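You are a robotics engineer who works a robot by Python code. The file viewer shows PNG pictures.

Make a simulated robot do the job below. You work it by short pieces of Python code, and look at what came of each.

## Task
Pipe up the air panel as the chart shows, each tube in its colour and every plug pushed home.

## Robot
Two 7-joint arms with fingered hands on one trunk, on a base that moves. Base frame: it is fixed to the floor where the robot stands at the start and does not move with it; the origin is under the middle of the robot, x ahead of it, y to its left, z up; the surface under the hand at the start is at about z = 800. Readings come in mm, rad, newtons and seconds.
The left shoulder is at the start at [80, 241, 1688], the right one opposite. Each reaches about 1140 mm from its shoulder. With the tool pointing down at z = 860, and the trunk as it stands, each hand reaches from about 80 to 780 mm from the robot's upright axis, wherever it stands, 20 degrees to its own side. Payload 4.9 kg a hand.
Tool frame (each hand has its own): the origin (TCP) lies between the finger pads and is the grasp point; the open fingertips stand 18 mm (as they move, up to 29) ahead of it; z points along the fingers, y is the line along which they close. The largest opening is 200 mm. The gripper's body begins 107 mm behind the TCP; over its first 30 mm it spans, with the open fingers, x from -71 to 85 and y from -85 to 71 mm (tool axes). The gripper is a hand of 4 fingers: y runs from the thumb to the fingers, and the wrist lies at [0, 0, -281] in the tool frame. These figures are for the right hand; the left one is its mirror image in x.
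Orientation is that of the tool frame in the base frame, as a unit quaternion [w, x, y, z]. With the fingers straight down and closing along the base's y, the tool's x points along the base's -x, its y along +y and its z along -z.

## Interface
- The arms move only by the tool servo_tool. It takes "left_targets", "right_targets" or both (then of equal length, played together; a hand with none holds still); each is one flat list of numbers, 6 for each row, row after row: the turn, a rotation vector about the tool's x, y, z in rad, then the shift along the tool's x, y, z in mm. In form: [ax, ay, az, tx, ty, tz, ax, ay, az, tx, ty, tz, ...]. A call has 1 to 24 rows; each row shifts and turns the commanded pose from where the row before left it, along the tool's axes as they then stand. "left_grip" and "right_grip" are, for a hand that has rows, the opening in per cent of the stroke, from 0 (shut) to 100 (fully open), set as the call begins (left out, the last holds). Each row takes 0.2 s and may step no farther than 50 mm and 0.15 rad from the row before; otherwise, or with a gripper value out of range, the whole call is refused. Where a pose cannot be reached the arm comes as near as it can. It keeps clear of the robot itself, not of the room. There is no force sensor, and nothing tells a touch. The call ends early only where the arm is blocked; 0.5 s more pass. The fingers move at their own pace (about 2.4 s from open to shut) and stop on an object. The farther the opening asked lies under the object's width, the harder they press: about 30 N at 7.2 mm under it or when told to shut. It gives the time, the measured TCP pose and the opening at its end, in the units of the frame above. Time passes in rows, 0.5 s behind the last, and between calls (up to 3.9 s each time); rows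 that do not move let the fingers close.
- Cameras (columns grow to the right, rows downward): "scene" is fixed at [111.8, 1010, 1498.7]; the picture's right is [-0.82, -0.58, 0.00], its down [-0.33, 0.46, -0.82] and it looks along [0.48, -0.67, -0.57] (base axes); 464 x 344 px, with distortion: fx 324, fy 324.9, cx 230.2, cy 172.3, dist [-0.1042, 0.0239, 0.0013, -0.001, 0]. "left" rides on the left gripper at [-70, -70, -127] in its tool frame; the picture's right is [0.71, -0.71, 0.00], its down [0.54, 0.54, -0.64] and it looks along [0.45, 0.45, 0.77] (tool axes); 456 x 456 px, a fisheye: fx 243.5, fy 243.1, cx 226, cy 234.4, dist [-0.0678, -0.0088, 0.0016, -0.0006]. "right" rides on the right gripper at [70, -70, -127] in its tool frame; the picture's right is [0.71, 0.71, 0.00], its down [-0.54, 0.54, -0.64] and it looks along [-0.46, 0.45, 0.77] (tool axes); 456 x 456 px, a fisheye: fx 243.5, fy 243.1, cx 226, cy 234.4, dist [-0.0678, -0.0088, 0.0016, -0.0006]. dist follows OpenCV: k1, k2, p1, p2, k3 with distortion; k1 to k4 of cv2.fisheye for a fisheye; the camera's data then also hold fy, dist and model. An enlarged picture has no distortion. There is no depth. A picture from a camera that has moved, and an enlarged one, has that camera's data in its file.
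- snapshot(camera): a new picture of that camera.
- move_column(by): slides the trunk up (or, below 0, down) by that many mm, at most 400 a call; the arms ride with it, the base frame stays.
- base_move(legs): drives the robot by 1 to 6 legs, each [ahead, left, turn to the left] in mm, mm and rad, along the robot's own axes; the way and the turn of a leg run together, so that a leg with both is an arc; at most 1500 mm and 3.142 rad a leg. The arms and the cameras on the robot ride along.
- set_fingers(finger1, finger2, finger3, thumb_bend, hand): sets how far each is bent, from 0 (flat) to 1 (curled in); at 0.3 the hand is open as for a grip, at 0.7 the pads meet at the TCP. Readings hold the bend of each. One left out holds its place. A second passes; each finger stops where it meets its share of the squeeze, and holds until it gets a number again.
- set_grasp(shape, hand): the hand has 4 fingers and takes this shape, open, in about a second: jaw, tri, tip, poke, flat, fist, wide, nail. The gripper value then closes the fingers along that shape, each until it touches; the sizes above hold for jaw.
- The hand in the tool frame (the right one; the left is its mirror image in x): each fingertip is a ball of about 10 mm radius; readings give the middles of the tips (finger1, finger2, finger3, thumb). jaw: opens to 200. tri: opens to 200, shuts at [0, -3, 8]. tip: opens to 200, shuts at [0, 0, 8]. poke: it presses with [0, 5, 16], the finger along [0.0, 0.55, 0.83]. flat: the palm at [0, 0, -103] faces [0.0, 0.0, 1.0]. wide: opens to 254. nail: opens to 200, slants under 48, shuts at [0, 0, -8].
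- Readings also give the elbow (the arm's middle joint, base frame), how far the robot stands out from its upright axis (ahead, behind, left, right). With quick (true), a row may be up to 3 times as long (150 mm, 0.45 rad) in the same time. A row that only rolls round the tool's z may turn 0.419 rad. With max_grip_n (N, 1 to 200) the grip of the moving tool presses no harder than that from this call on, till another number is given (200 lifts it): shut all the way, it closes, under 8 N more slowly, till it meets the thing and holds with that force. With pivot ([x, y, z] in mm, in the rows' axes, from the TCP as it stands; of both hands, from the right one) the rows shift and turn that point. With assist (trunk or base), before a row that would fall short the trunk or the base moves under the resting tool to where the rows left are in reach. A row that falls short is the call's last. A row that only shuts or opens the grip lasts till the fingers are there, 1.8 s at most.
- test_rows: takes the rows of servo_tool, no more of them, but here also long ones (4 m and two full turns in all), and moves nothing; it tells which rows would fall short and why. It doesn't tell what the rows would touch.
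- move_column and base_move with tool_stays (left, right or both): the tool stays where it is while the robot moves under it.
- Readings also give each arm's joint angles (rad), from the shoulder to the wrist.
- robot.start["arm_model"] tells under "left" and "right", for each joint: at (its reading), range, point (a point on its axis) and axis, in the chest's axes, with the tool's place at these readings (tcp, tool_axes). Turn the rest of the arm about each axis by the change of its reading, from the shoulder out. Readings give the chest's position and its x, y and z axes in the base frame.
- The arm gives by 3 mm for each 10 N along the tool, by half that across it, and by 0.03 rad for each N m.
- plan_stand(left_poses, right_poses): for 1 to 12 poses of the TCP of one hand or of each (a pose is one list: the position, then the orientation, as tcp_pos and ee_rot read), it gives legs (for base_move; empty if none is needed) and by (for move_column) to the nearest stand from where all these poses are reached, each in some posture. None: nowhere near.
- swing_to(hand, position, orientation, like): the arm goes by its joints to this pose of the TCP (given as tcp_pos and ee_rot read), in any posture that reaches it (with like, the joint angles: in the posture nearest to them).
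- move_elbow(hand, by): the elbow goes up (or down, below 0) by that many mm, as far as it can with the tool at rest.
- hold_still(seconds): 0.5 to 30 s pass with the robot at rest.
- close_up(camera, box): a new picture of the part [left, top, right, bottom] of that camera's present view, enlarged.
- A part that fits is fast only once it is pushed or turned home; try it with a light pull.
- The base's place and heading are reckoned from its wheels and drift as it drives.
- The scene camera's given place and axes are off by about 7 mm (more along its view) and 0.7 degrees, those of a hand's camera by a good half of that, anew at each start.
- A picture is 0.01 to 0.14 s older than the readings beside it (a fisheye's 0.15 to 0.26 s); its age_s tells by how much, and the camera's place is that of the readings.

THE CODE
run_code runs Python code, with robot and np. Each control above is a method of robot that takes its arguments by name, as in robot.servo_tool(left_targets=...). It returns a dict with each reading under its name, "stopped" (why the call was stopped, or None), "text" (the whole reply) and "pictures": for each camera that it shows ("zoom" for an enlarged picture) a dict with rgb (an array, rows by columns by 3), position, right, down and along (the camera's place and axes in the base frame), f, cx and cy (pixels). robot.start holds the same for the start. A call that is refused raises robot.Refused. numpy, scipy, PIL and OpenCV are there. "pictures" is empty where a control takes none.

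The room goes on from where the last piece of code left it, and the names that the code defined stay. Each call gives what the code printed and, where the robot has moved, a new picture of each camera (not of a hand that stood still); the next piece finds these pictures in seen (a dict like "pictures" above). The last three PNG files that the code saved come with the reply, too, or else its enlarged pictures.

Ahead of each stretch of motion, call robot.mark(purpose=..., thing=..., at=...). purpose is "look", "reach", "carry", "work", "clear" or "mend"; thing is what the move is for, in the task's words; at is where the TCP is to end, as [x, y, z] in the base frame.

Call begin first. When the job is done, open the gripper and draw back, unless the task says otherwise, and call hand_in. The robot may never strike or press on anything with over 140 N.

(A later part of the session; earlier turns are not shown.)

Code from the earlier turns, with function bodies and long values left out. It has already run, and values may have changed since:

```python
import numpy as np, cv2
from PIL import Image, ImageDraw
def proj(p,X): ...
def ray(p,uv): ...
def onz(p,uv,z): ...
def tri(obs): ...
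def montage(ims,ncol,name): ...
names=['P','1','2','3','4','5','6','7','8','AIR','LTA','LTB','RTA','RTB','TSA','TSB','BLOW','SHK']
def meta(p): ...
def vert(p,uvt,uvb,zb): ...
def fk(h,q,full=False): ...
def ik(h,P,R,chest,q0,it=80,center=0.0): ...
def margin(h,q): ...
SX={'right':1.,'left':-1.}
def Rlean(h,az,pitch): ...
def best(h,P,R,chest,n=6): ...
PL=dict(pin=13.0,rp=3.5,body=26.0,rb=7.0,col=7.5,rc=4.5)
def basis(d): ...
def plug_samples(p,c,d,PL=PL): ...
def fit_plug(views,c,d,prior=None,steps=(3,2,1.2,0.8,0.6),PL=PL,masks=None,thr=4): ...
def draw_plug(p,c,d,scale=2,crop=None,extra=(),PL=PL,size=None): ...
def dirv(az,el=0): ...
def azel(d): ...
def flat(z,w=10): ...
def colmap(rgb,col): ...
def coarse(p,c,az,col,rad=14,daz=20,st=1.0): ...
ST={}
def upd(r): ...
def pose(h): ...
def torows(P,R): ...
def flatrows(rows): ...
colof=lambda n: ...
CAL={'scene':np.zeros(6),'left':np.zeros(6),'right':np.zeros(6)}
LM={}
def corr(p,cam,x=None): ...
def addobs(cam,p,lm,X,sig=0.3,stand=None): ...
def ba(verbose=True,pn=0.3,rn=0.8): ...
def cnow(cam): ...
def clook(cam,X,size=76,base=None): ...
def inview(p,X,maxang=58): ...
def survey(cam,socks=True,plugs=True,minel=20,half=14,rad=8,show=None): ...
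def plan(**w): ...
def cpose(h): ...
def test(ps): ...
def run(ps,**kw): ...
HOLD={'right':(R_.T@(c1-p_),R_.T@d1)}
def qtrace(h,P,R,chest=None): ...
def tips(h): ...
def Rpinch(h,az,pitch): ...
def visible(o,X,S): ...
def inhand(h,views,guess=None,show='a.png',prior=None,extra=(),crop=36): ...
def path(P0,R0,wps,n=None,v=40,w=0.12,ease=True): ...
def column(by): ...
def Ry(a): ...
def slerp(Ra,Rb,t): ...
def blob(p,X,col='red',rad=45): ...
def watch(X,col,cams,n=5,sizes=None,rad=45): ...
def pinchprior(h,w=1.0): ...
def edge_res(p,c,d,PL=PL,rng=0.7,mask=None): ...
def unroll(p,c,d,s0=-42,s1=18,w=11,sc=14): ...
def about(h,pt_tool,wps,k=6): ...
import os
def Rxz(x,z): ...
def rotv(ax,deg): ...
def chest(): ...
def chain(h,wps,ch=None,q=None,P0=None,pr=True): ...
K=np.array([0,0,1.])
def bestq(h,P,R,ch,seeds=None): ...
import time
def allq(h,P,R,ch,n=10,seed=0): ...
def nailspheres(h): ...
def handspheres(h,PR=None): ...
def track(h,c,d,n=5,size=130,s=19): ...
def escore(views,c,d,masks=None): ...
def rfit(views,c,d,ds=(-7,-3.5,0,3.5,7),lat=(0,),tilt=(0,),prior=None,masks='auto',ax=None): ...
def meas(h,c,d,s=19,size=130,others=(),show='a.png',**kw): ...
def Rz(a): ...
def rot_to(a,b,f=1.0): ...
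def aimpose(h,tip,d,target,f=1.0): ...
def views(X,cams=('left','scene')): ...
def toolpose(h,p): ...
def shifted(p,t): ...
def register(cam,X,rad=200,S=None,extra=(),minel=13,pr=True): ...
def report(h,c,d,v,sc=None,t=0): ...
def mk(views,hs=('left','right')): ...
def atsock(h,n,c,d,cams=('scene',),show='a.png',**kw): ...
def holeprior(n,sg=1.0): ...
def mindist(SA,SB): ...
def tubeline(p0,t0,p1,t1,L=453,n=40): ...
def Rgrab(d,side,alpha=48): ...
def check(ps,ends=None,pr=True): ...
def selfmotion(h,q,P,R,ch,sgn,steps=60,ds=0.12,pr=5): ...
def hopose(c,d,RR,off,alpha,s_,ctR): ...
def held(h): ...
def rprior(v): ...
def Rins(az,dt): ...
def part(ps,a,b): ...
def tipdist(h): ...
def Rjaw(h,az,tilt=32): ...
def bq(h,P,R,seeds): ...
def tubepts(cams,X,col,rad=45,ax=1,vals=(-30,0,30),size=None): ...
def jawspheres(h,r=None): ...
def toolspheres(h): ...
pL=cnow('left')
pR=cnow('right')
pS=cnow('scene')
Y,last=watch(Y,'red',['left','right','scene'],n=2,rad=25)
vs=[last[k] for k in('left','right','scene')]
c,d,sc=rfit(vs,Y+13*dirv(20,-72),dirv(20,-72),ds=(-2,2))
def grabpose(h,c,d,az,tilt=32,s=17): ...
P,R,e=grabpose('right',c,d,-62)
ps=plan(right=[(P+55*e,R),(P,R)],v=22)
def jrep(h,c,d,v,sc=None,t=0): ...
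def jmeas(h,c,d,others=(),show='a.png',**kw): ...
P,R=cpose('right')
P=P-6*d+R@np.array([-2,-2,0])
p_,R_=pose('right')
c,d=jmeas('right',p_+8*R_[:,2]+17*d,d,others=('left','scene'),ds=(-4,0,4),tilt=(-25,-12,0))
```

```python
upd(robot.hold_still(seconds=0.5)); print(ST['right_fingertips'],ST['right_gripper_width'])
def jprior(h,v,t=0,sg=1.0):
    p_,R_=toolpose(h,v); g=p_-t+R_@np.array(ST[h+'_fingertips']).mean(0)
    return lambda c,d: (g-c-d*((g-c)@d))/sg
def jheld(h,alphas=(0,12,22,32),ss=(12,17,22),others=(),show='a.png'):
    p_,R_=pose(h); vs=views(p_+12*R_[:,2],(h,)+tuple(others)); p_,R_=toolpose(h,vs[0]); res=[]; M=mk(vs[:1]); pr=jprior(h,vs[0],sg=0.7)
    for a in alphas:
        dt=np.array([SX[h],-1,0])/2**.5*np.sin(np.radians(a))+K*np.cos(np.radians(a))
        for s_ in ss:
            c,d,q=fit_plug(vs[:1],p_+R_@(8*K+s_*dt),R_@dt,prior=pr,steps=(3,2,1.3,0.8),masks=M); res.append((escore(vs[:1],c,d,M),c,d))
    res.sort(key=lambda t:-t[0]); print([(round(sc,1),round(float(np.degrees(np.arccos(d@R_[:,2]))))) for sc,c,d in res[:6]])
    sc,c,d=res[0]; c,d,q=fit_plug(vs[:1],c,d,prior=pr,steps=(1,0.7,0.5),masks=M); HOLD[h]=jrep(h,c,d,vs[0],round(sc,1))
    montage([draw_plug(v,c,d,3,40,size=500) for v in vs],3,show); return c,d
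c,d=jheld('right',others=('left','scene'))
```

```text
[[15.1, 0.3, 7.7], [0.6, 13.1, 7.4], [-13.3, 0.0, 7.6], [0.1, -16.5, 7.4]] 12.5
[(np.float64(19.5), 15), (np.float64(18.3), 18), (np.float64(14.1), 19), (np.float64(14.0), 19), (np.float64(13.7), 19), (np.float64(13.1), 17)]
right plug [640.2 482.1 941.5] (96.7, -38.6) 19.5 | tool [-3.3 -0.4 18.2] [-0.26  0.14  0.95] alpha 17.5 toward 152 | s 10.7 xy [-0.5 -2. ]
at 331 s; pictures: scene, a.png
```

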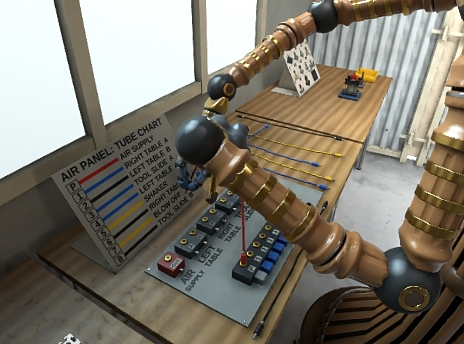

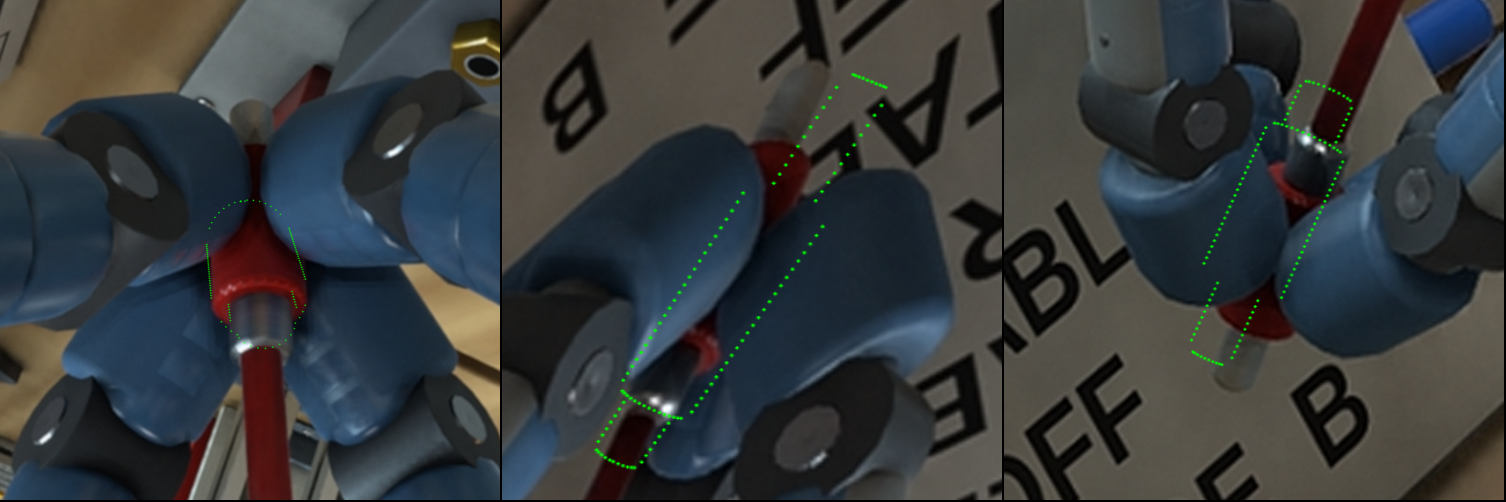

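```python
code='''
def fingermask(p):
    if '_fm' not in p:
        I=cv2.GaussianBlur(p['rgb'].astype(np.float32),(0,0),1.2); t=I.sum(-1)+12; a=(I[...,2]-I[...,0])/t; b=(I[...,2]-I[...,1])/t
        m=((a>0.13)&(b<0.19)&(b>0.02)).astype(np.uint8); m=cv2.morphologyEx(m,cv2.MORPH_OPEN,np.ones((7,7),np.uint8)); m=cv2.morphologyEx(m,cv2.MORPH_CLOSE,np.ones((3,3),np.uint8))
        p['_fm']=cv2.distanceTransform(m,cv2.DIST_L2,3)
    return p['_fm']
def smp(im,U): return cv2.remap(im,U[...,0].astype(np.float32).reshape(1,-1),U[...,1].astype(np.float32).reshape(1,-1),cv2.INTER_LINEAR).reshape(*U.shape[:-1],*im.shape[2:])
def mk(views,hs=('left','right')):
    S=np.concatenate([handspheres(h) for h in hs]); S[S[:,3]<10.5,3]-=2.2; S[S[:,3]>12,3]-=1; N=np.array([LM[n] for n in names])
    return [(lambda X,s,k,v=v: visible(v['position'],X,S)&(smp(fingermask(v),proj(v,X))<3.5)&~((X[:,2]<845.3)&(np.linalg.norm(X[:,None,:2]-N[None,:,:2],axis=2).min(1)<9))) for v in views]
def feat(p):
    if '_F' not in p:
        g=cv2.GaussianBlur(p['rgb'].astype(np.float32),(0,0),1.0); t=g.sum(-1,keepdims=True)+40; p['_F']=np.concatenate([g/t*250,np.log(t)*35],-1).astype(np.float32)
    return p['_F']
def gridfit(p,g,dirs,ss,M,col):
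    F=cv2.GaussianBlur(feat(p),(0,0),1.0); cm=colmap(p['rgb'],col).astype(np.float32)*(fingermask(p)<1); res=[]
    for d in dirs:
        c0=g+np.mean(ss)*d; S=plug_samples(p,c0,d,PL); s=np.array([x[0] for x in S]); off=np.array([x[1]*x[2] for x in S]); T=np.array([x[3] for x in S]); kk=np.array([x[4] for x in S])
        X=g+(ss[:,None]+s[None])[...,None]*d+off[None]; U=proj(p,X); tt=proj(p,X+0.1*T[None])-U; tt/=np.linalg.norm(tt,axis=-1,keepdims=True)+1e-9; N=np.stack([-tt[...,1],tt[...,0]],-1)
        gr=np.minimum(np.linalg.norm(smp(F,U+1.5*N)-smp(F,U-1.5*N),axis=-1),28)-7; ok=M(X.reshape(-1,3),None,None).reshape(X.shape[:2])
        sc=(gr*ok*np.where(kk>=3,2.5,1)).sum(1)
        w=p['position']-c0; w-=d*(w@d); w/=np.linalg.norm(w)
        Xi=g+(ss[:,None]+np.arange(-25,-0.5,1.)[None])[...,None]*d+6.7*w; Xo=g+(ss[:,None]+np.r_[np.arange(-34,-29.5,1.)][None])[...,None]*d+4.45*w
        sc=sc+15*smp(cm,proj(p,Xi)).sum(1)-15*smp(cm,proj(p,Xo)).sum(1)
        j=sc.argmax(); res.append((sc[j],g+ss[j]*d,d))
    res.sort(key=lambda t:-t[0]); return res
def jheld(h,col,alphas=np.arange(0,42,3),betas=np.arange(-9,10,3),ss=np.arange(6,28,0.5),others=(),show='a.png',vs=None):
    p_,R_=pose(h); vs=vs or views(p_+12*R_[:,2],(h,)+tuple(others)); p_,R_=toolpose(h,vs[0]); M=mk(vs[:1]); pr=jprior(h,vs[0],sg=0.5)
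    e1=np.array([SX[h],-1,0])/2**.5; e2=np.cross(K,e1); g=p_+R_@np.array(ST[h+'_fingertips']).mean(0)
    dirs=[R_@((e1*np.sin(np.radians(a))+K*np.cos(np.radians(a)))*np.cos(np.radians(b))+e2*np.sin(np.radians(b))) for a in alphas for b in betas]
    res=gridfit(vs[0],g,dirs,ss,M[0],col); print([(int(sc),round(float(np.degrees(np.arccos(min(1,d@R_[:,2]))))),round(float((c-g)@d),1)) for sc,c,d in res[:6]])
    sc,c,d=res[0]; c,d,q=fit_plug(vs[:1],c,d,prior=pr,steps=(1.3,1,0.7,0.5),masks=M); HOLD[h]=jrep(h,c,d,vs[0],q)
    if show: montage([draw_plug(v,c,d,3,40,size=500) for v in vs],3,show)
    return c,d
'''
exec(code); open('helper.py','a').write(code)
t0=time.time(); c,d=jheld('right','red',others=('left','scene')); print(time.time()-t0)
```

```text
[(1448, 3, 19.0), (1313, 3, 16.0), (1275, 3, 16.5), (1249, 0, 14.5), (1232, 7, 17.0), (1216, 4, 16.5)]
right plug [640.5 484.1 933. ] (89.1, -53.8) (51, 53, 0.08) | tool [-0.3 -1.4 26.4] [-0.03 -0.01  1.  ] alpha 1.9 toward -166 | s 18.4 xy [ 0.3 -1.3]
8.98612928390503
at 331 s; pictures: a.png
```

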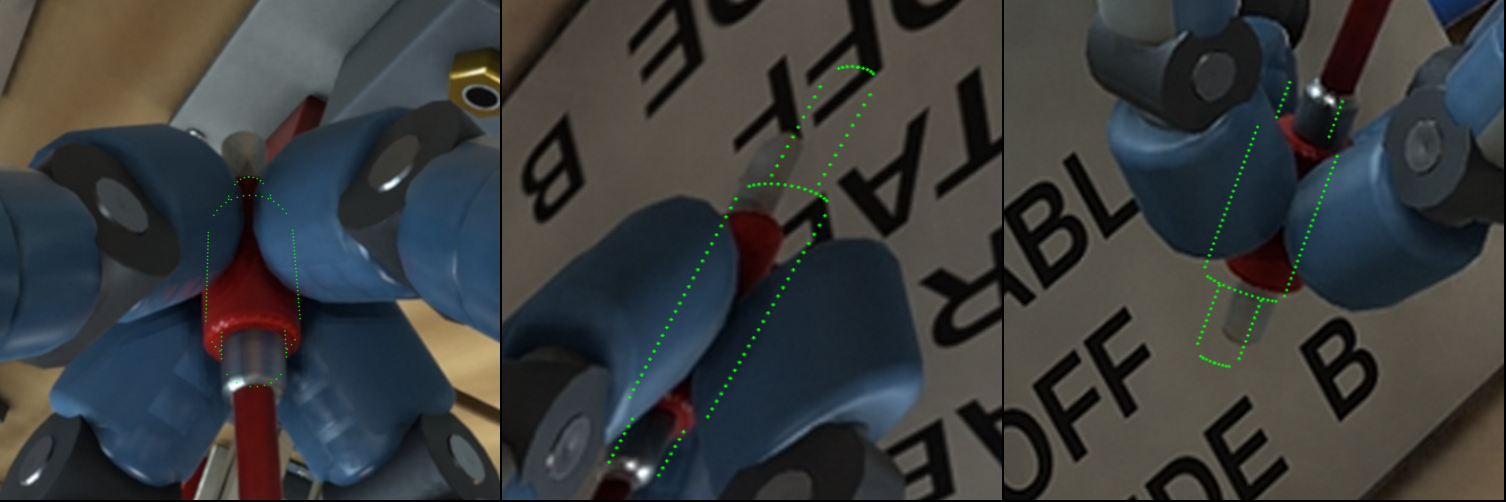

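```python
p_,R_=pose('right'); v=views(p_+12*R_[:,2],('right',))[0]; p_,R_=toolpose('right',v); g=p_+R_@np.array(ST['right_fingertips']).mean(0); e1=np.array([1,-1,0])/2**.5
ims=[]; M=mk([v])[0]
for a,s_ in((10,17),(18,16),(26,15),(34,14)):
    d=R_@(e1*np.sin(np.radians(a))+K*np.cos(np.radians(a))); res=gridfit(v,g,[d],np.arange(8,24,0.5),M,'red'); c=res[0][1]; print(a,int(res[0][0]),(c-g)@d)
    im=cv2.resize(v['rgb'],None,fx=2,fy=2,interpolation=cv2.INTER_CUBIC); S=plug_samples(v,c,d); X=np.array([c+d*s+n*r for s,r,n,t,k in S]); ok=M(X,0,0)
    for u,o_ in zip((proj(v,X)+.5)*2-.5,ok): cv2.circle(im,(int(u[0]),int(u[1])),1,(0,255,0) if o_ else (255,0,255),-1)
    ims.append(im[220:720,300:620])
montage(ims+[(fingermask(v)>0).astype(np.uint8)[110:360,150:310,None].repeat(3,2).repeat(2,0).repeat(2,1)*255],5,'a.png')
```

```text
10 1094 16.999999999999968
18 1064 17.499999999999947
26 800 17.499999999999954
34 516 16.99999999999999
at 331 s; pictures: a.png
```

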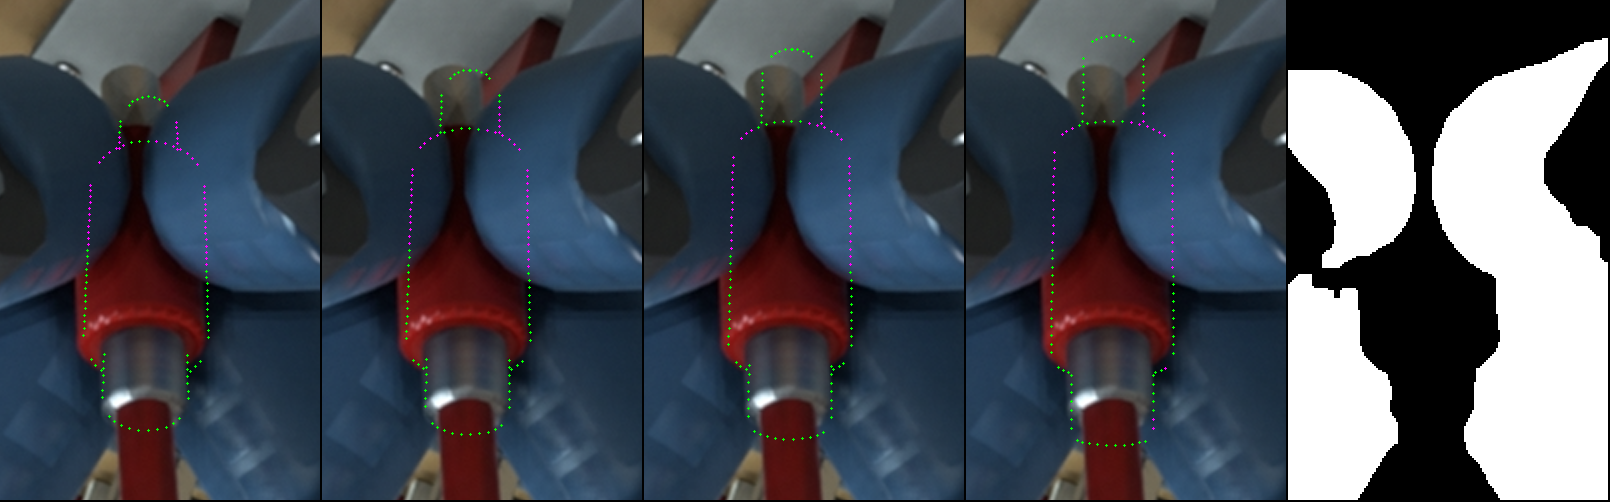

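```python
e2=np.cross(K,e1); print(v['f'],np.linalg.norm(v['position']-g),CAL['right'],ST['right_fingertips'])
d0=R_@((e1*np.sin(np.radians(20))+K*np.cos(np.radians(20)))-0.04*e2); d0/=np.linalg.norm(d0); c0=g+17.5*d0-1.0*R_@e2
ims=[]
for pr in (None,jprior('right',v,sg=0.7)):
    c,d,q=fit_plug([v],c0,d0,prior=pr,steps=(1.3,1,0.7,0.5),masks=[M]); jrep('right',c,d,v,q); ims.append(draw_plug(v,c,d,3,30,size=600,extra=[p_+R_@np.array(t) for t in ST['right_fingertips']]))
montage(ims,2,'a.png')
```

```text
742.0 165.65341625603153 [2.04732456 1.22788173 0.89303475 0.38987847 3.09142886 0.3812657 ] [[15.1, 0.3, 7.7], [0.6, 13.1, 7.4], [-13.3, 0.0, 7.6], [0.1, -16.5, 7.4]]
right plug [646.  473.9 934.9] (65.4, -64.6) (64, 66, 0.08) | tool [ 5.7 -8.3 19. ] [ 0.15 -0.22  0.96] alpha 15.3 toward -56 | s 11.4 xy [ 4.  -5.8]
right plug [644.5 478.2 932.5] (58.0, -66.7) (65, 69, 0.07) | tool [ 3.9 -6.4 23.4] [ 0.2  -0.26  0.95] alpha 18.9 toward -53 | s 16.3 xy [ 0.7 -2.2]
at 331 s; pictures: a.png
```

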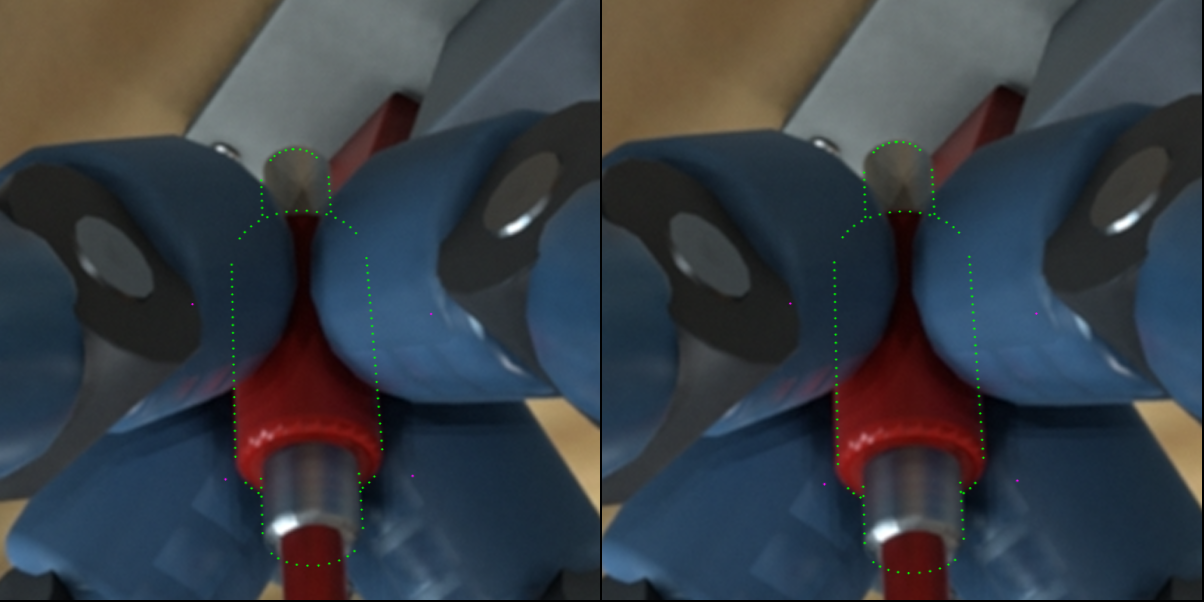

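```python
HOLD['right']=(np.array([3.5,-5.7,24.0]),np.array([0.2,-0.26,0.945])/np.linalg.norm([0.2,-0.26,0.945]))
def Rinsj(h,az):
    ct,dt=HOLD[h]; R=Rjaw(h,az,np.degrees(np.arccos(dt[2]))); return rot_to(R@dt,-K)@R
def hover(h,n,az,gap=12):
    ct,dt=HOLD[h]; R=Rinsj(h,az); return LM[n]+gap*K-R@(ct+13*dt),R
for az in(-80,-100,-120):
    P,R=hover('right','AIR',az,-13); print(az,bq('right',P,R,[ST['right_joint angles']]))
PA,RA=hover('right','AIR',-100,12)
Pl,Rl=cpose('left'); Pr,Rr=cpose('right'); Rw=Rjaw('left',150,60)
psL=plan(left=[(Pl-60*Rl[:,2]+[0,0,5],Rl),([385,590,1185],Rw)],v=35); print(test(psL)); chain('left',[(Pl-60*Rl[:,2],Rl),([385,590,1185],Rw)])
psR=plan(right=[([610,570,925],slerp(Rr,RA,0.6)),(PA,RA)],v=30); print(test(psR))
print(mindist(handspheres('left',([385,590,1185],Rw)),handspheres('right',(PA,RA))))
```

```text
-80 None
-100 (0.43, [-0.64, 1.14, -1.61, 0.46, 1.57, -0.86, -1.12], [368.0, 224.0, 1302.0])
-120 (0.59, [-0.59, 1.15, -1.7, 0.63, 1.37, -0.83, -0.53], [382.0, 209.0, 1304.0])
every row is in reach
left [ 495.  483. 1125.] q [-1.23 -0.46  1.65  2.15  1.51 -1.66 -1.76] worst 0.0 marg 0.32 elbow [  40.  637. 1089.] wrist [ 406.  704. 1274.]
left [ 385  590 1185] q [-0.34 -0.58  1.26  2.53  1.47 -1.45 -1.49] worst 0.0 marg 0.04 elbow [-137.  548. 1106.] wrist [ 174.  712. 1325.]
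right hand would fall short: row 6, 7, 8 (row 6: the arm would meet the other arm; short by 24.0 mm and 0.087 rad; the last pose is in reach with the trunk moved by -150.0 mm; with assist the robot looks for a place from which the rows are in reach)
(123.0, np.int64(44), np.int64(84))
at 331 s; pictures: scene
```

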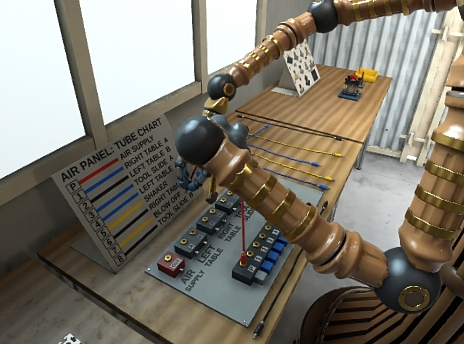

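```python
robot.mark(purpose='clear',thing='red tube',at=[385,590,1185])
run(plan(left=[(Pl,Rl)],n=2),left_grip=30); print(ST['left_fingertips'])
run(psL); print(ST['left_elbow'])
PA,RA=hover('right','AIR',-112,12)
psR=plan(right=[([610,570,925],slerp(Rr,RA,0.6)),(PA,RA)],v=30); s_=test(psR); print(s_)
if 'every row' in s_:
    robot.mark(purpose='carry',thing='red tube plug to AIR SUPPLY',at=PA.tolist())
    run(psR); print(ST['right_fingertips'])
    c,d=held('right'); vs=views(LM['AIR']+[0,0,22],('right','scene','left'))
    montage([draw_plug(v,c,d,3,45,size=500,extra=[LM['AIR']]) for v in vs],3,'a.png')
```

```text
left at [ 515.6  437.2 1094.9] err [1.8 1.6 1.3] [ 1. -4.  5.] q [-1.204, -0.3, 1.593, 2.15, 1.356, -1.712, -1.794] t 332.7
[[-33.7, -1.0, 4.9], [-0.2, 27.4, 4.4], [26.6, 0.5, 4.5], [-0.4, -34.1, 6.1]]
left at [ 386.   591.2 1189.4] err [1.  1.2 4.4] [ 4. -1. -1.] q [-0.354, -0.588, 1.285, 2.534, 1.489, -1.442, -1.494] t 335.6
[-140.9, 550.6, 1108.6]
every row is in reach
right at [565.3 640.5 894.2] err [-1.7 -1.3  0.1] [1. 3. 2.] q [-0.538, 1.279, -1.948, 0.754, 1.632, -0.766, -0.634] t 338.7
[[8.4, 1.5, 9.0], [-0.2, 11.9, 11.2], [-9.6, 1.2, 9.9], [-0.4, -7.8, 8.4]]
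at 339 s; pictures: scene, right, left, a.png
```

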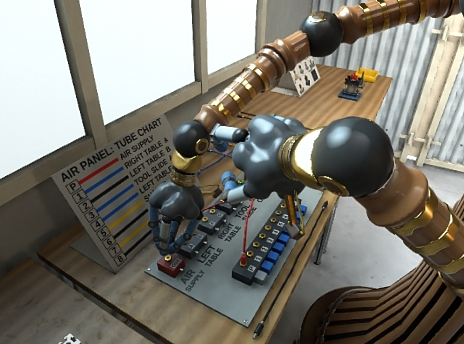

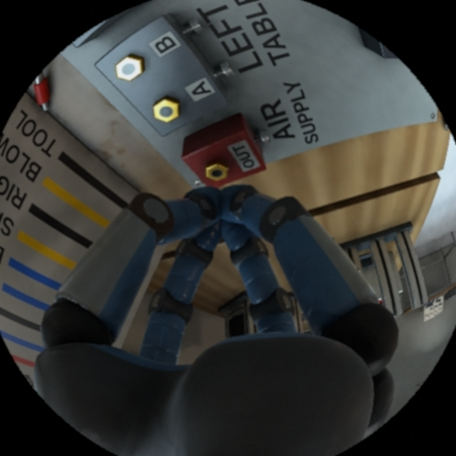

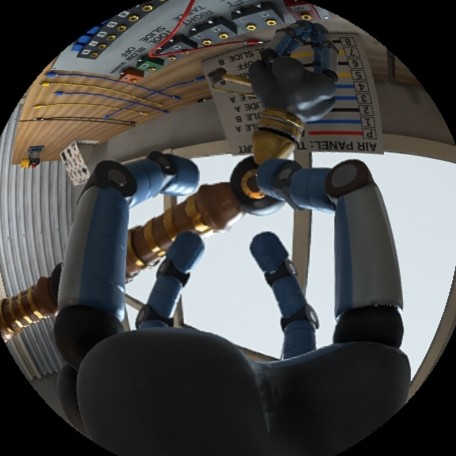

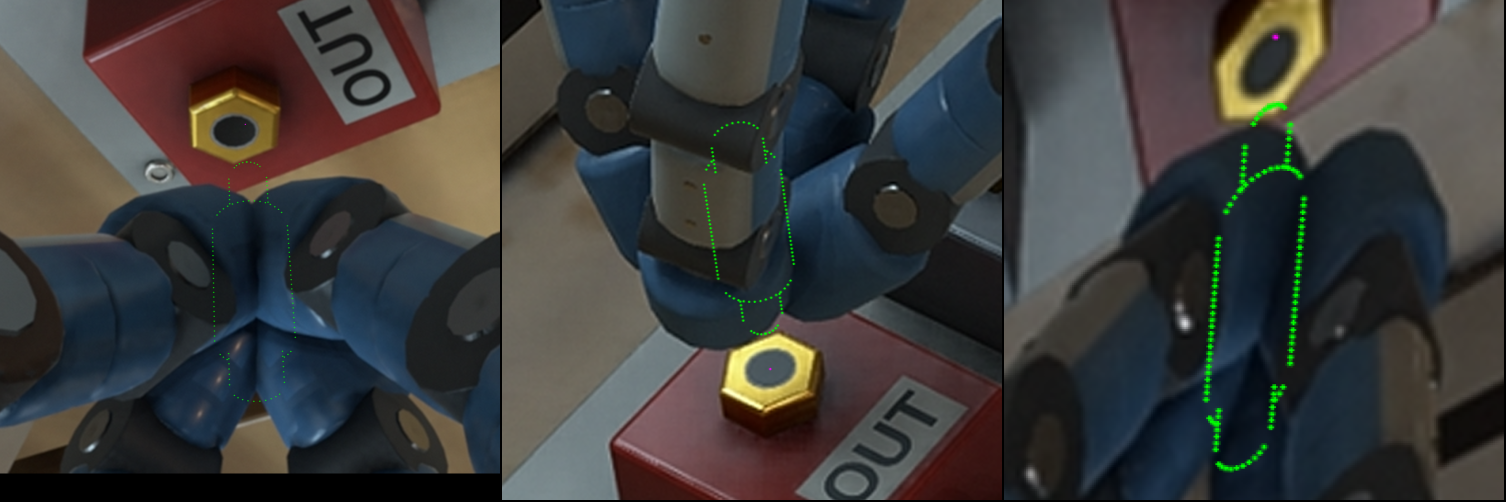

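```python
import glob
print(os.getcwd()); fs=sorted(glob.glob('**/*.png',recursive=True),key=os.path.getmtime); print(len(fs),fs[-40:])
zs=corr(robot.close_up(camera='scene',box=[130,150,300,276])['pictures']['zoom'],'scene')
Image.fromarray(cv2.resize(zs['rgb'],None,fx=2.2,fy=2.2,interpolation=cv2.INTER_CUBIC)).save('a.png')
```

```text
/workdir/runs/start0
1197 ['pics/124_zoom.png', 'pics/178_zoom.png', 'pics/1131_zoom.png', 'pics/844_zoom.png', 'pics/670_scene.png', 'pics/600_zoom.png', 'pics/1039_scene.png', 'pics/398_scene.png', 'pics/231_zoom.png', 'pics/661_right.png', 'pics/305_zoom.png', 'pics/743_right.png', 'pics/904_scene.png', 'pics/448_right.png', 'pics/586_zoom.png', 'pics/1091_scene.png', 'pics/296_right.png', 'pics/1133_right.png', 'pics/797_zoom.png', 'pics/865_left.png', 'pics/463_zoom.png', 'pics/833_zoom.png', 'pics/086_zoom.png', 'pics/724_right.png', 'pics/723_zoom.png', 'pics/738_left.png', 'pics/930_scene.png', 'pics/331_zoom.png', 'pics/1083_left.png', 'pics/445_scene.png', 'pics/017_right.png', 'pics/501_left.png', 'pics/123_zoom.png', 'x.png', 'c.png', 'a10.png', 'a30.png', 'a50.png', 'b.png', 'a.png']
at 339 s; pictures: a.png
```

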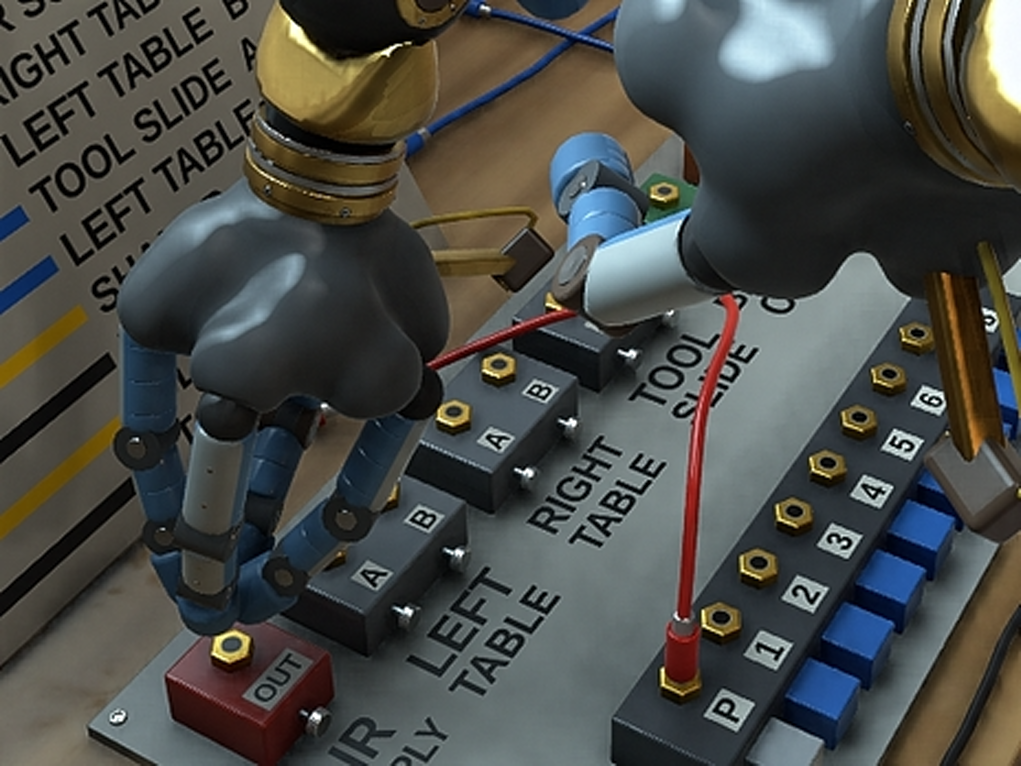

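```python
fs=sorted(glob.glob('pics/*.png'),key=lambda f:int(os.path.basename(f).split('_')[0])); print(fs[-20:])
sel=[f for f in fs[-20:] if 'zoom' not in f][:7]
montage([np.array(Image.open(f).convert('RGB')) for f in sel],4,'a.png'); print(sel)
```

```text
['pics/1189_zoom.png', 'pics/1190_right.png', 'pics/1191_right.png', 'pics/1192_zoom.png', 'pics/1195_left.png', 'pics/1195_scene.png', 'pics/1195_right.png', 'pics/1200_right.png', 'pics/1201_right.png', 'pics/1202_zoom.png', 'pics/1203_scene.png', 'pics/1204_scene.png', 'pics/1205_zoom.png', 'pics/1206_left.png', 'pics/1207_left.png', 'pics/1208_zoom.png', 'pics/1209_scene.png', 'pics/1209_left.png', 'pics/1209_right.png', 'pics/1210_zoom.png']
['pics/1190_right.png', 'pics/1191_right.png', 'pics/1195_left.png', 'pics/1195_scene.png', 'pics/1195_right.png', 'pics/1200_right.png', 'pics/1201_right.png']
at 339 s; pictures: a.png
```

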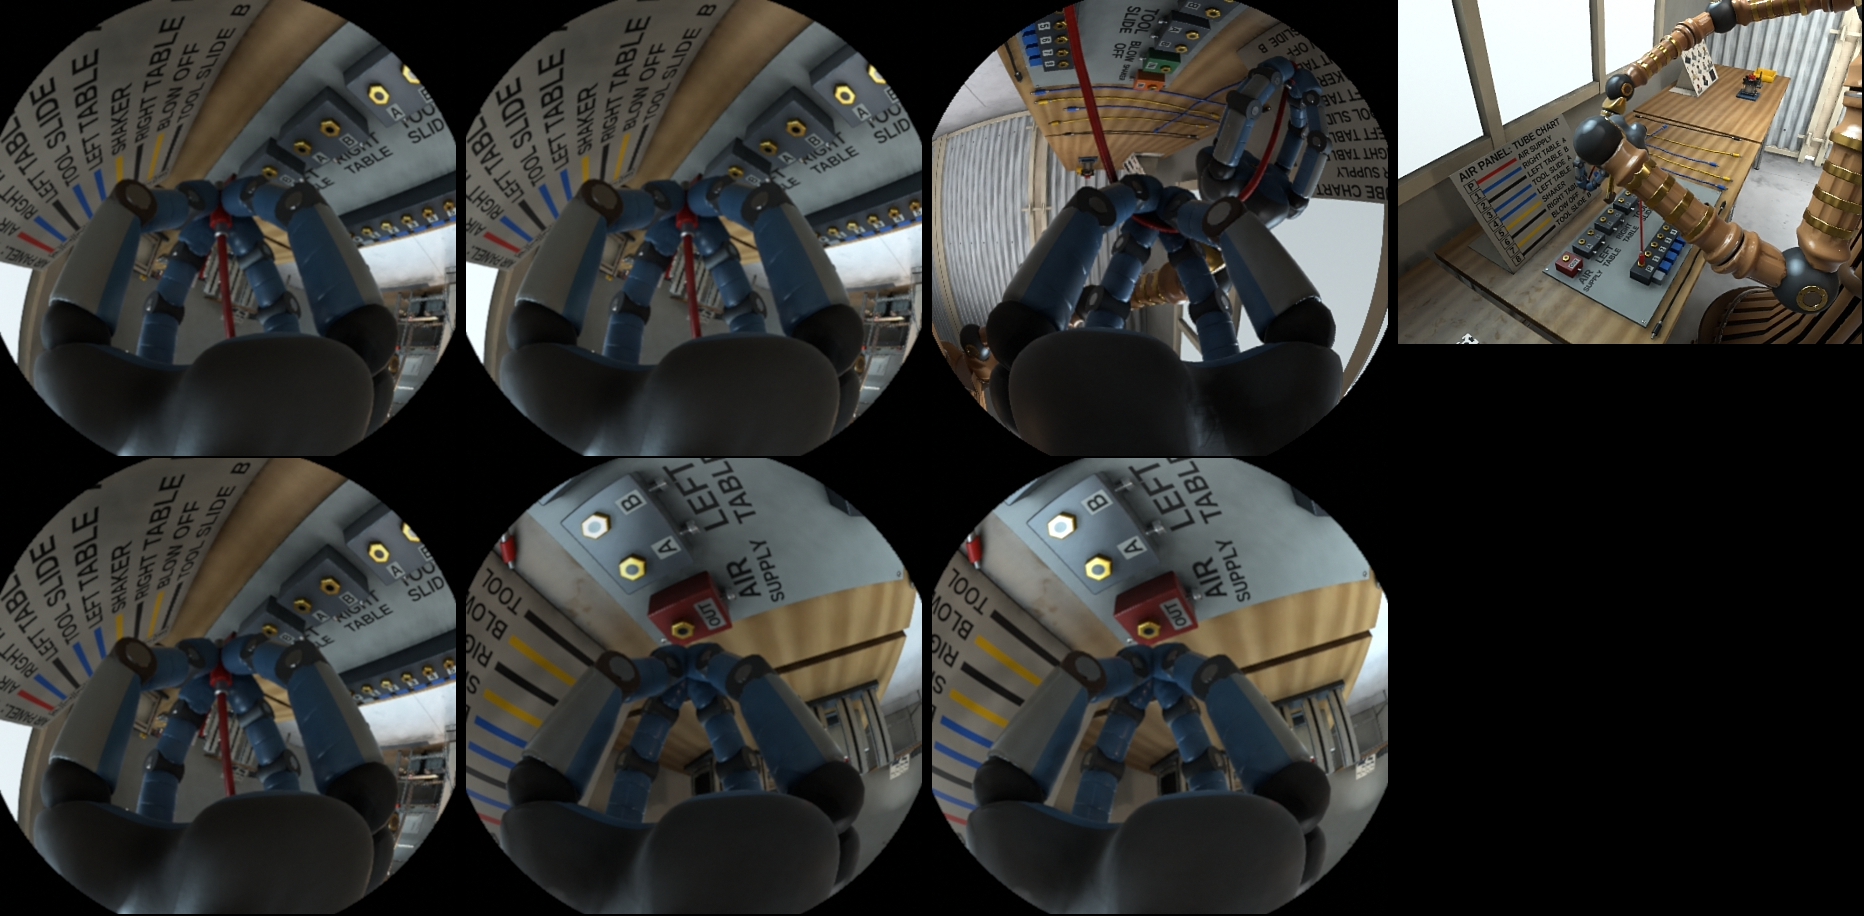

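```python
LOG=[]
def upd(r):
    if 'left_tcp_pos' in r: ST.update({k:v for k,v in r.items() if k!='pictures'}); LOG.append(dict(ST))
    return r
def trace(za,pts,vb,col,zr=(795,1000)):
    m=cv2.GaussianBlur(colmap(vb['rgb'],col).astype(np.float32),(0,0),1.5); out=[]
    for u in pts:
        X=np.array([onz(za,u,z) for z in np.arange(*zr,1.)]); s_=smp(m+1,proj(vb,X))-1; j=s_.argmax(); out.append(X[j]); print(X[j].round(0),round(float(s_[j]),1),end=' | ')
    return np.array(out)
zl=corr(robot.close_up(camera='left',box=[120,0,300,180])['pictures']['zoom'],'left')
pts=np.array([(688,560),(692,480),(703,410),(725,350),(733,310),(560,320),(500,340),(445,362)])/2.2
trace(zs,pts,zl,'red')
Image.fromarray(cv2.resize(zl['rgb'],None,fx=2,fy=2,interpolation=cv2.INTER_CUBIC)).save('a.png')
```

```text
[402. 537. 909.] 0.8 | [412. 520. 935.] 0.8 | [424. 493. 948.] 0.5 | [434. 461. 954.] 0.8 | [459. 412. 932.] 0.6 | [557. 415. 880.] 0.2 | [587. 427. 860.] 0.3 | [608. 446. 848.] 0.2 |
at 339 s; pictures: a.png
```

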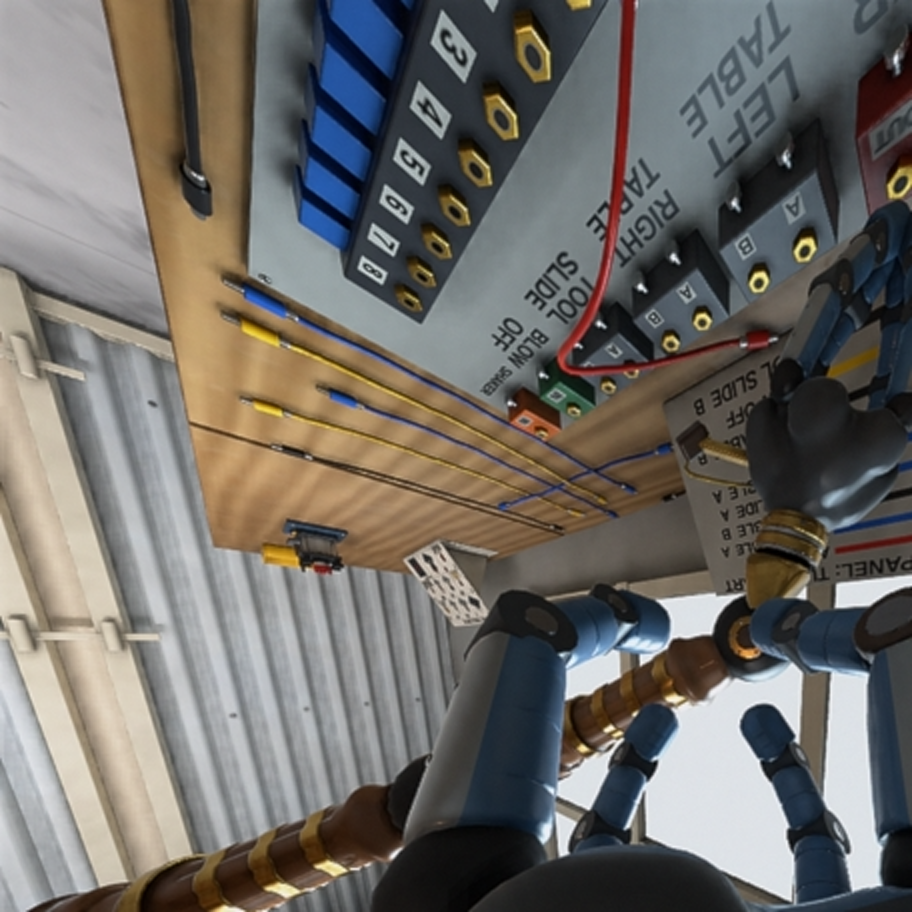

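```python
def seq(*pss,lag=None):
    """merge single-hand plans; lag: rows of delay for each"""
    out={}; lag=lag or [0]*len(pss); n=max(len(next(iter(p.values()))[0])+l for p,l in zip(pss,lag))
    for p,l in zip(pss,lag):
        for h,(P,R) in p.items():
            idx=np.clip(np.arange(n)-l,0,len(P)-1); out[h]=(P[idx],R[idx])
    return out
Pr,Rr=cpose('right'); Pl,Rl=cpose('left'); RJ=Rjaw('right',-66,32)
RLc=Rjaw('left',108,45); T0=np.array([497,402,912.]); Pcage=T0+16*RLc[:,2]
ps=seq(plan(right=[([590,560,965],slerp(Rr,RJ,0.25)),([660,330,975],RJ)],v=40),plan(left=[([440,510,1080],slerp(Rl,RLc,0.55)),(Pcage-75*RLc[:,2],RLc)],v=30),lag=[0,4])
check(ps); print(test(ps))
robot.mark(purpose='mend',thing='red tube',at=Pcage.tolist())
run(ps,left_grip=42,right_grip=35); print(ST['left_elbow'])
o,vs=tubepts(('left','right'),T0,'red',ax=0,vals=(-40,-20,0,20,40),size=150)
montage([v['rgb'] for v in vs],2,'a.png')
```

```text
row, L-R, L-tube, R-tube, chord
0 97 | 1 106 | 2 132 | 3 144 | 4 166 | 5 179 | 6 185 | 7 194 | 8 200 | 9 205 | 10 198 | 11 176 | 12 157 | 13 142 | 14 133 | 15 127
every row is in reach
right at [660.3 330.9 974.7] err [ 0.3  0.9 -0.3] [-2.  3. -3.] q [0.269, 1.283, -1.817, 1.257, 1.901, -0.972, -1.963] t 342.6
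left at [487.8 444.2 957.4] err [3.7 2.5 3.7] [1. 3. 3.] q [-1.063, -0.44, 1.244, 2.033, 1.175, -1.571, -1.95] t 342.6
[16.1, 605.6, 1080.4]
[457. 438. 907.] 0.25
[477. 409. 890.] 0.51
[497. 434. 920.] 0.23
[517. 416. 919.] 0.44
[537. 389. 937.] 0.0
at 343 s; pictures: scene, right, left, a.png
```

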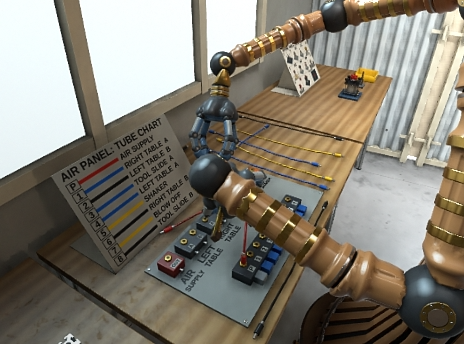

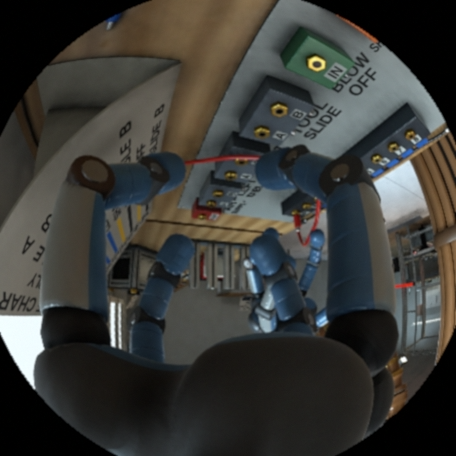

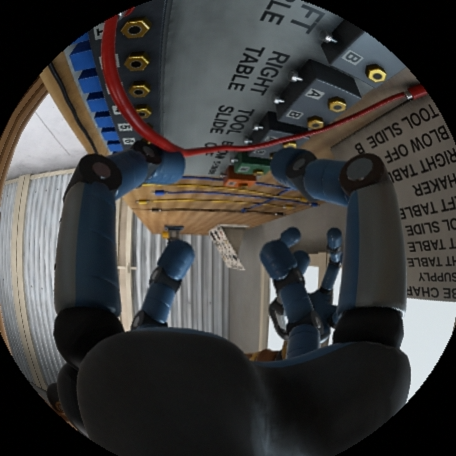

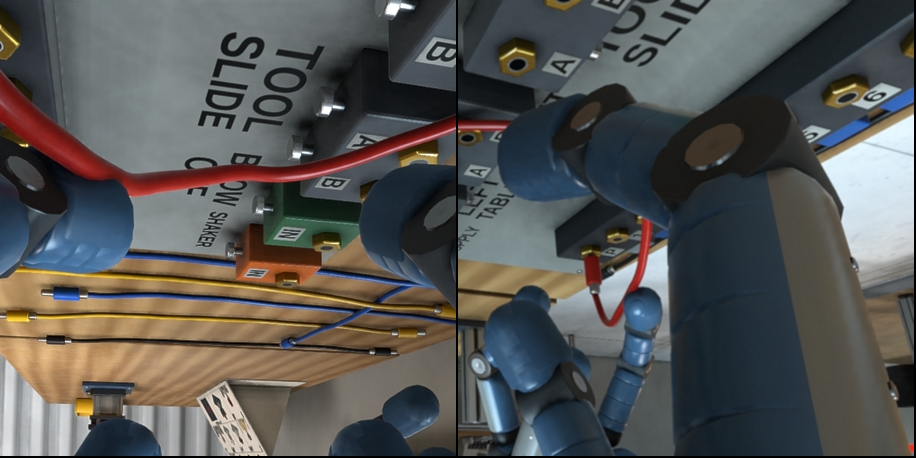

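```python
RLc=Rjaw('left',105,28)
ps=plan(left=[([497,442,985],slerp(cpose('left')[1],RLc,0.4)),([520,420,962],RLc)],v=25); print(test(ps))
run(ps,left_grip=29); print(ST['left_elbow'],ST['left_fingertips'])
def tubepts(cams,X,col,rad=45,ax=1,vals=(-30,0,30),size=None):
    vs=[clook(c_,X,size or int(np.clip(243*200/np.linalg.norm(X-cnow(c_)['position']),76,200))) for c_ in cams]
    ms=[cv2.GaussianBlur((colmap(v['rgb'],col)>0).astype(np.float32),(0,0),3) for v in vs]
    o=np.arange(-rad,rad+.1,1.); A,B=np.meshgrid(o,o); out=[]
    for y in vals:
        G=np.insert(np.stack([A,B],-1),ax,y,axis=-1)+X; sc=1
        for v,m in zip(vs,ms): sc=sc*smp(m,proj(v,G))
        w=sc>=0.8*sc.max(); out.append(G[w].mean(0)); print(out[-1].round(0),G[w].std(0).round(0),round(float(sc.max()),2))
    return np.array(out),vs
o,vs=tubepts(('left','right'),np.array([520,405,900.]),'red',ax=0,vals=(-40,-20,0,20,40,60),size=180)
montage([v['rgb'] for v in vs],2,'a.png')
```

```text
every row is in reach
left at [523.2 421.7 964.8] err [3.2 1.7 2.8] [ 5. -1.  1.] q [-1.513, -0.459, 1.478, 2.07, 0.92, -1.702, -1.723] t 343.9
[100.6, 628.5, 1086.4] [[-36.0, -0.8, 7.3], [0.5, 37.7, 5.9], [37.8, -0.3, 6.7], [-0.1, -37.2, 7.3]]
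[480. 405. 900.] [ 0. 26. 26.] 0.0
[500. 435. 933.] [0. 1. 0.] 0.14
[520. 406. 910.] [ 0. 13.  9.] 0.71
[540. 374. 931.] [ 0. 12.  6.] 0.85
[560. 360. 918.] [0. 0. 0.] 0.0
[580. 416. 859.] [0. 1. 1.] 0.38
at 344 s; pictures: scene, left, a.png
```

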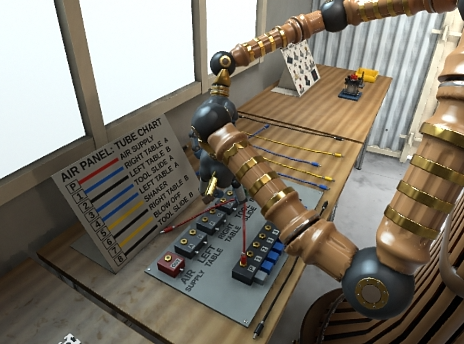

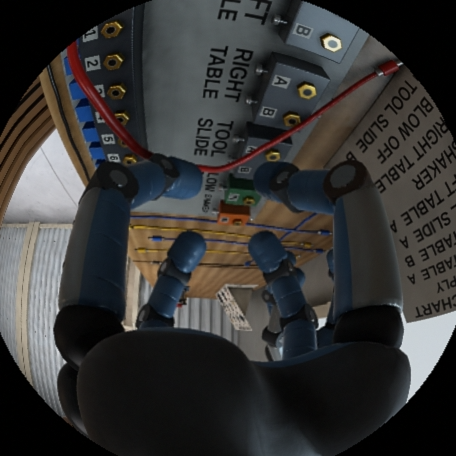

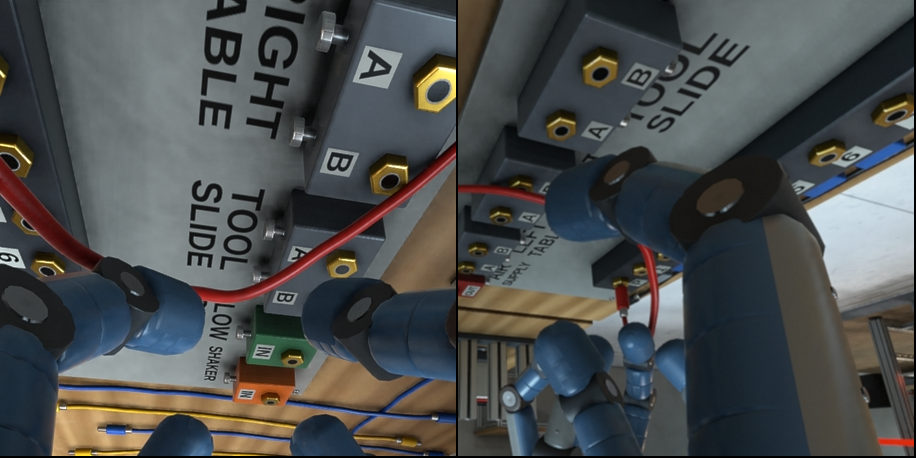

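```python
code='''
def tubewidth(v,col,dia=5.9,step=14,wmax=60):
    """3D points of a tube in one enlarged picture, from its apparent width"""
    m=cv2.resize(cv2.GaussianBlur(colmap(v['rgb'],col).astype(np.float32),(0,0),0.7),None,fx=2,fy=2,interpolation=cv2.INTER_LINEAR)>0
    m=cv2.morphologyEx(m.astype(np.uint8),cv2.MORPH_CLOSE,np.ones((9,9),np.uint8)); dt=cv2.distanceTransform(m,cv2.DIST_L2,cv2.DIST_MASK_PRECISE); D=dt.copy(); out=[]
    yy,xx=np.mgrid[:m.shape[0],:m.shape[1]]
    while D.max()>5:
        j,i=np.unravel_index(D.argmax(),D.shape); r=D[j,i]; D[np.hypot(xx-i,yy-j)<max(step*2,1.6*r)]=0
        if r>wmax or r<0.97*dt[max(0,j-2):j+3,max(0,i-2):i+3].max() or min(i,j,m.shape[1]-i,m.shape[0]-j)<r+2: continue
        w=(np.hypot(xx-i,yy-j)<3*r)&(m>0); C=np.cov(np.c_[xx[w],yy[w]].T); n=np.linalg.eigh(C)[1][:,0]; u=np.array([i,j])/2-0.25
        a,b=ray(v,u+n*(r-0.5)/2),ray(v,u-n*(r-0.5)/2); out.append(np.r_[v['position']+ray(v,u)*dia/np.linalg.norm(a-b),u])
    return np.array(out)
'''
exec(code); open('helper.py','a').write(code)
o=tubewidth(vs[0],'red'); print(o[np.argsort(o[:,3])].round(0))
zs=corr(robot.close_up(camera='scene',box=[150,160,270,249])['pictures']['zoom'],'scene')
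im=cv2.resize(zs['rgb'],None,fx=2,fy=2,interpolation=cv2.INTER_CUBIC)
for X in o: u=proj(zs,X[:3])*2; cv2.circle(im,(int(u[0]),int(u[1])),3,(0,255,0),-1)
Image.fromarray(im).save('a.png')
```

```text
[[445. 456. 928.  18. 194.]
 [448. 453. 928.  30. 208.]
 [449. 445. 925.  42. 220.]
 [452. 439. 923.  53. 232.]
 [454. 431. 920.  65. 243.]
 [457. 423. 916.  78. 252.]
 [511. 373. 885. 206. 294.]
 [521. 367. 881. 221. 296.]
 [532. 351. 866. 236. 296.]
 [516. 437. 966. 248. 378.]
 [539. 362. 870. 251. 292.]
 [545. 371. 871. 267. 285.]
 [511. 480. 989. 277. 384.]
 [560. 370. 858. 291. 271.]
 [564. 376. 856. 303. 263.]
 [570. 379. 852. 314. 255.]
 [570. 397. 862. 327. 247.]
 [583. 394. 847. 346. 234.]
 [576. 421. 869. 362. 224.]
 [579. 426. 868. 374. 216.]
 [602. 414. 838. 396. 199.]
 [600. 426. 845. 407. 190.]
 [617. 425. 826. 430. 172.]
 [622. 428. 821. 441. 162.]]
at 344 s; pictures: a.png
```

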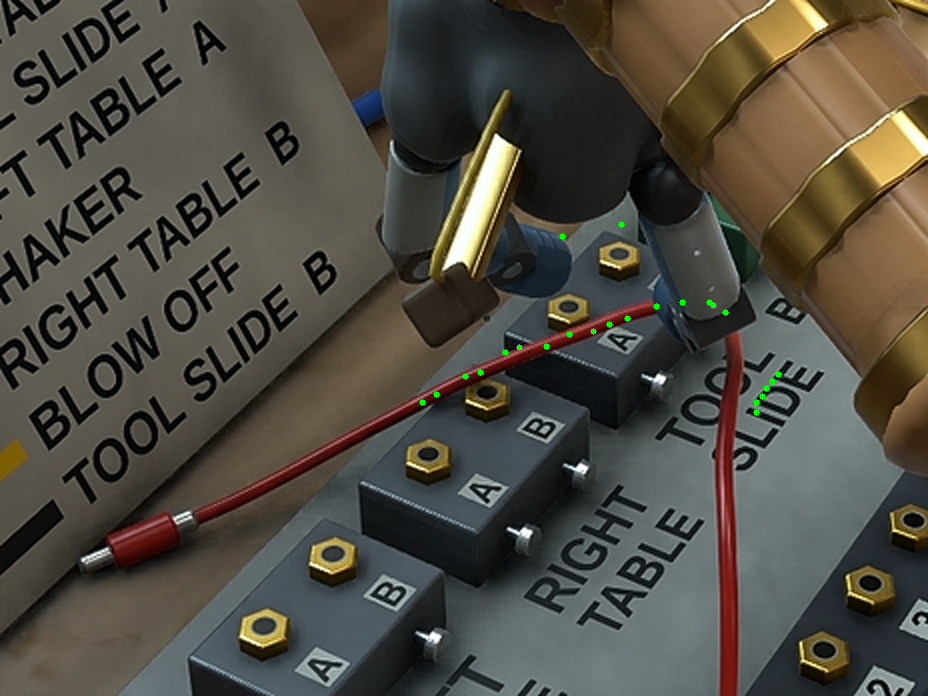

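```python
m=cv2.GaussianBlur((colmap(zs['rgb'],'red')>0).astype(np.float32),(0,0),2); o=o[np.argsort(o[:,3])]; cp=vs[0]['position']
for X in o[:8]:
    ks=np.arange(0.7,1.3,0.005); Y=cp+ks[:,None]*(X[:3]-cp); s_=smp(m,proj(zs,Y)); print(round(ks[s_.argmax()],3),Y[s_.argmax()].round(0),round(float(s_.max()),2))
print(cp)
```

```text
0.89 [449. 468. 940.] 0.94
0.895 [451. 464. 939.] 0.93
0.875 [454. 460. 939.] 0.92
0.865 [456. 456. 938.] 0.9
0.85 [458. 451. 937.] 0.9
0.83 [461. 446. 936.] 0.9
0.7 [503. 430. 930.] 0.01
0.7 [509. 426. 926.] 0.13
[ 482.59913783  562.42549186 1033.19790107]
at 344 s; pictures: none, as the robot has not moved
```

```python
def Rhook(az,tilt): return Rlean('left',az,tilt)@Rz(-90)
RLc=Rhook(100,25); print(azel(-RLc[:,1])); Pcage=np.array([511,391,900.])+18*RLc[:,2]
ps=plan(left=[(Pcage-45*RLc[:,2]+[0,-6,8],RLc),(Pcage,RLc)],v=18,wr=0.14); print(test(ps),Pcage)
run(ps,left_grip=36); print(ST['left_elbow'],ST['left_fingertips'])
vs=views(Pcage,('left','right','scene'));montage([v['rgb'] for v in vs],3,'a.png')
```

```text
(100.0, -25.0)
every row is in reach [512.32096404 383.50844067 883.68645983]
left at [514.1 384.9 885.9] err [1.8 1.4 2.2] [-1.  1. -3.] q [-1.426, -0.325, 1.337, 1.951, 0.735, -1.679, -1.121] t 346.0
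[88.2, 567.5, 1064.3] [[-45.1, 0.6, 7.7], [0.7, 45.0, 8.0], [44.8, 0.0, 8.2], [-0.3, -46.3, 8.4]]
at 346 s; pictures: scene, left, a.png
```

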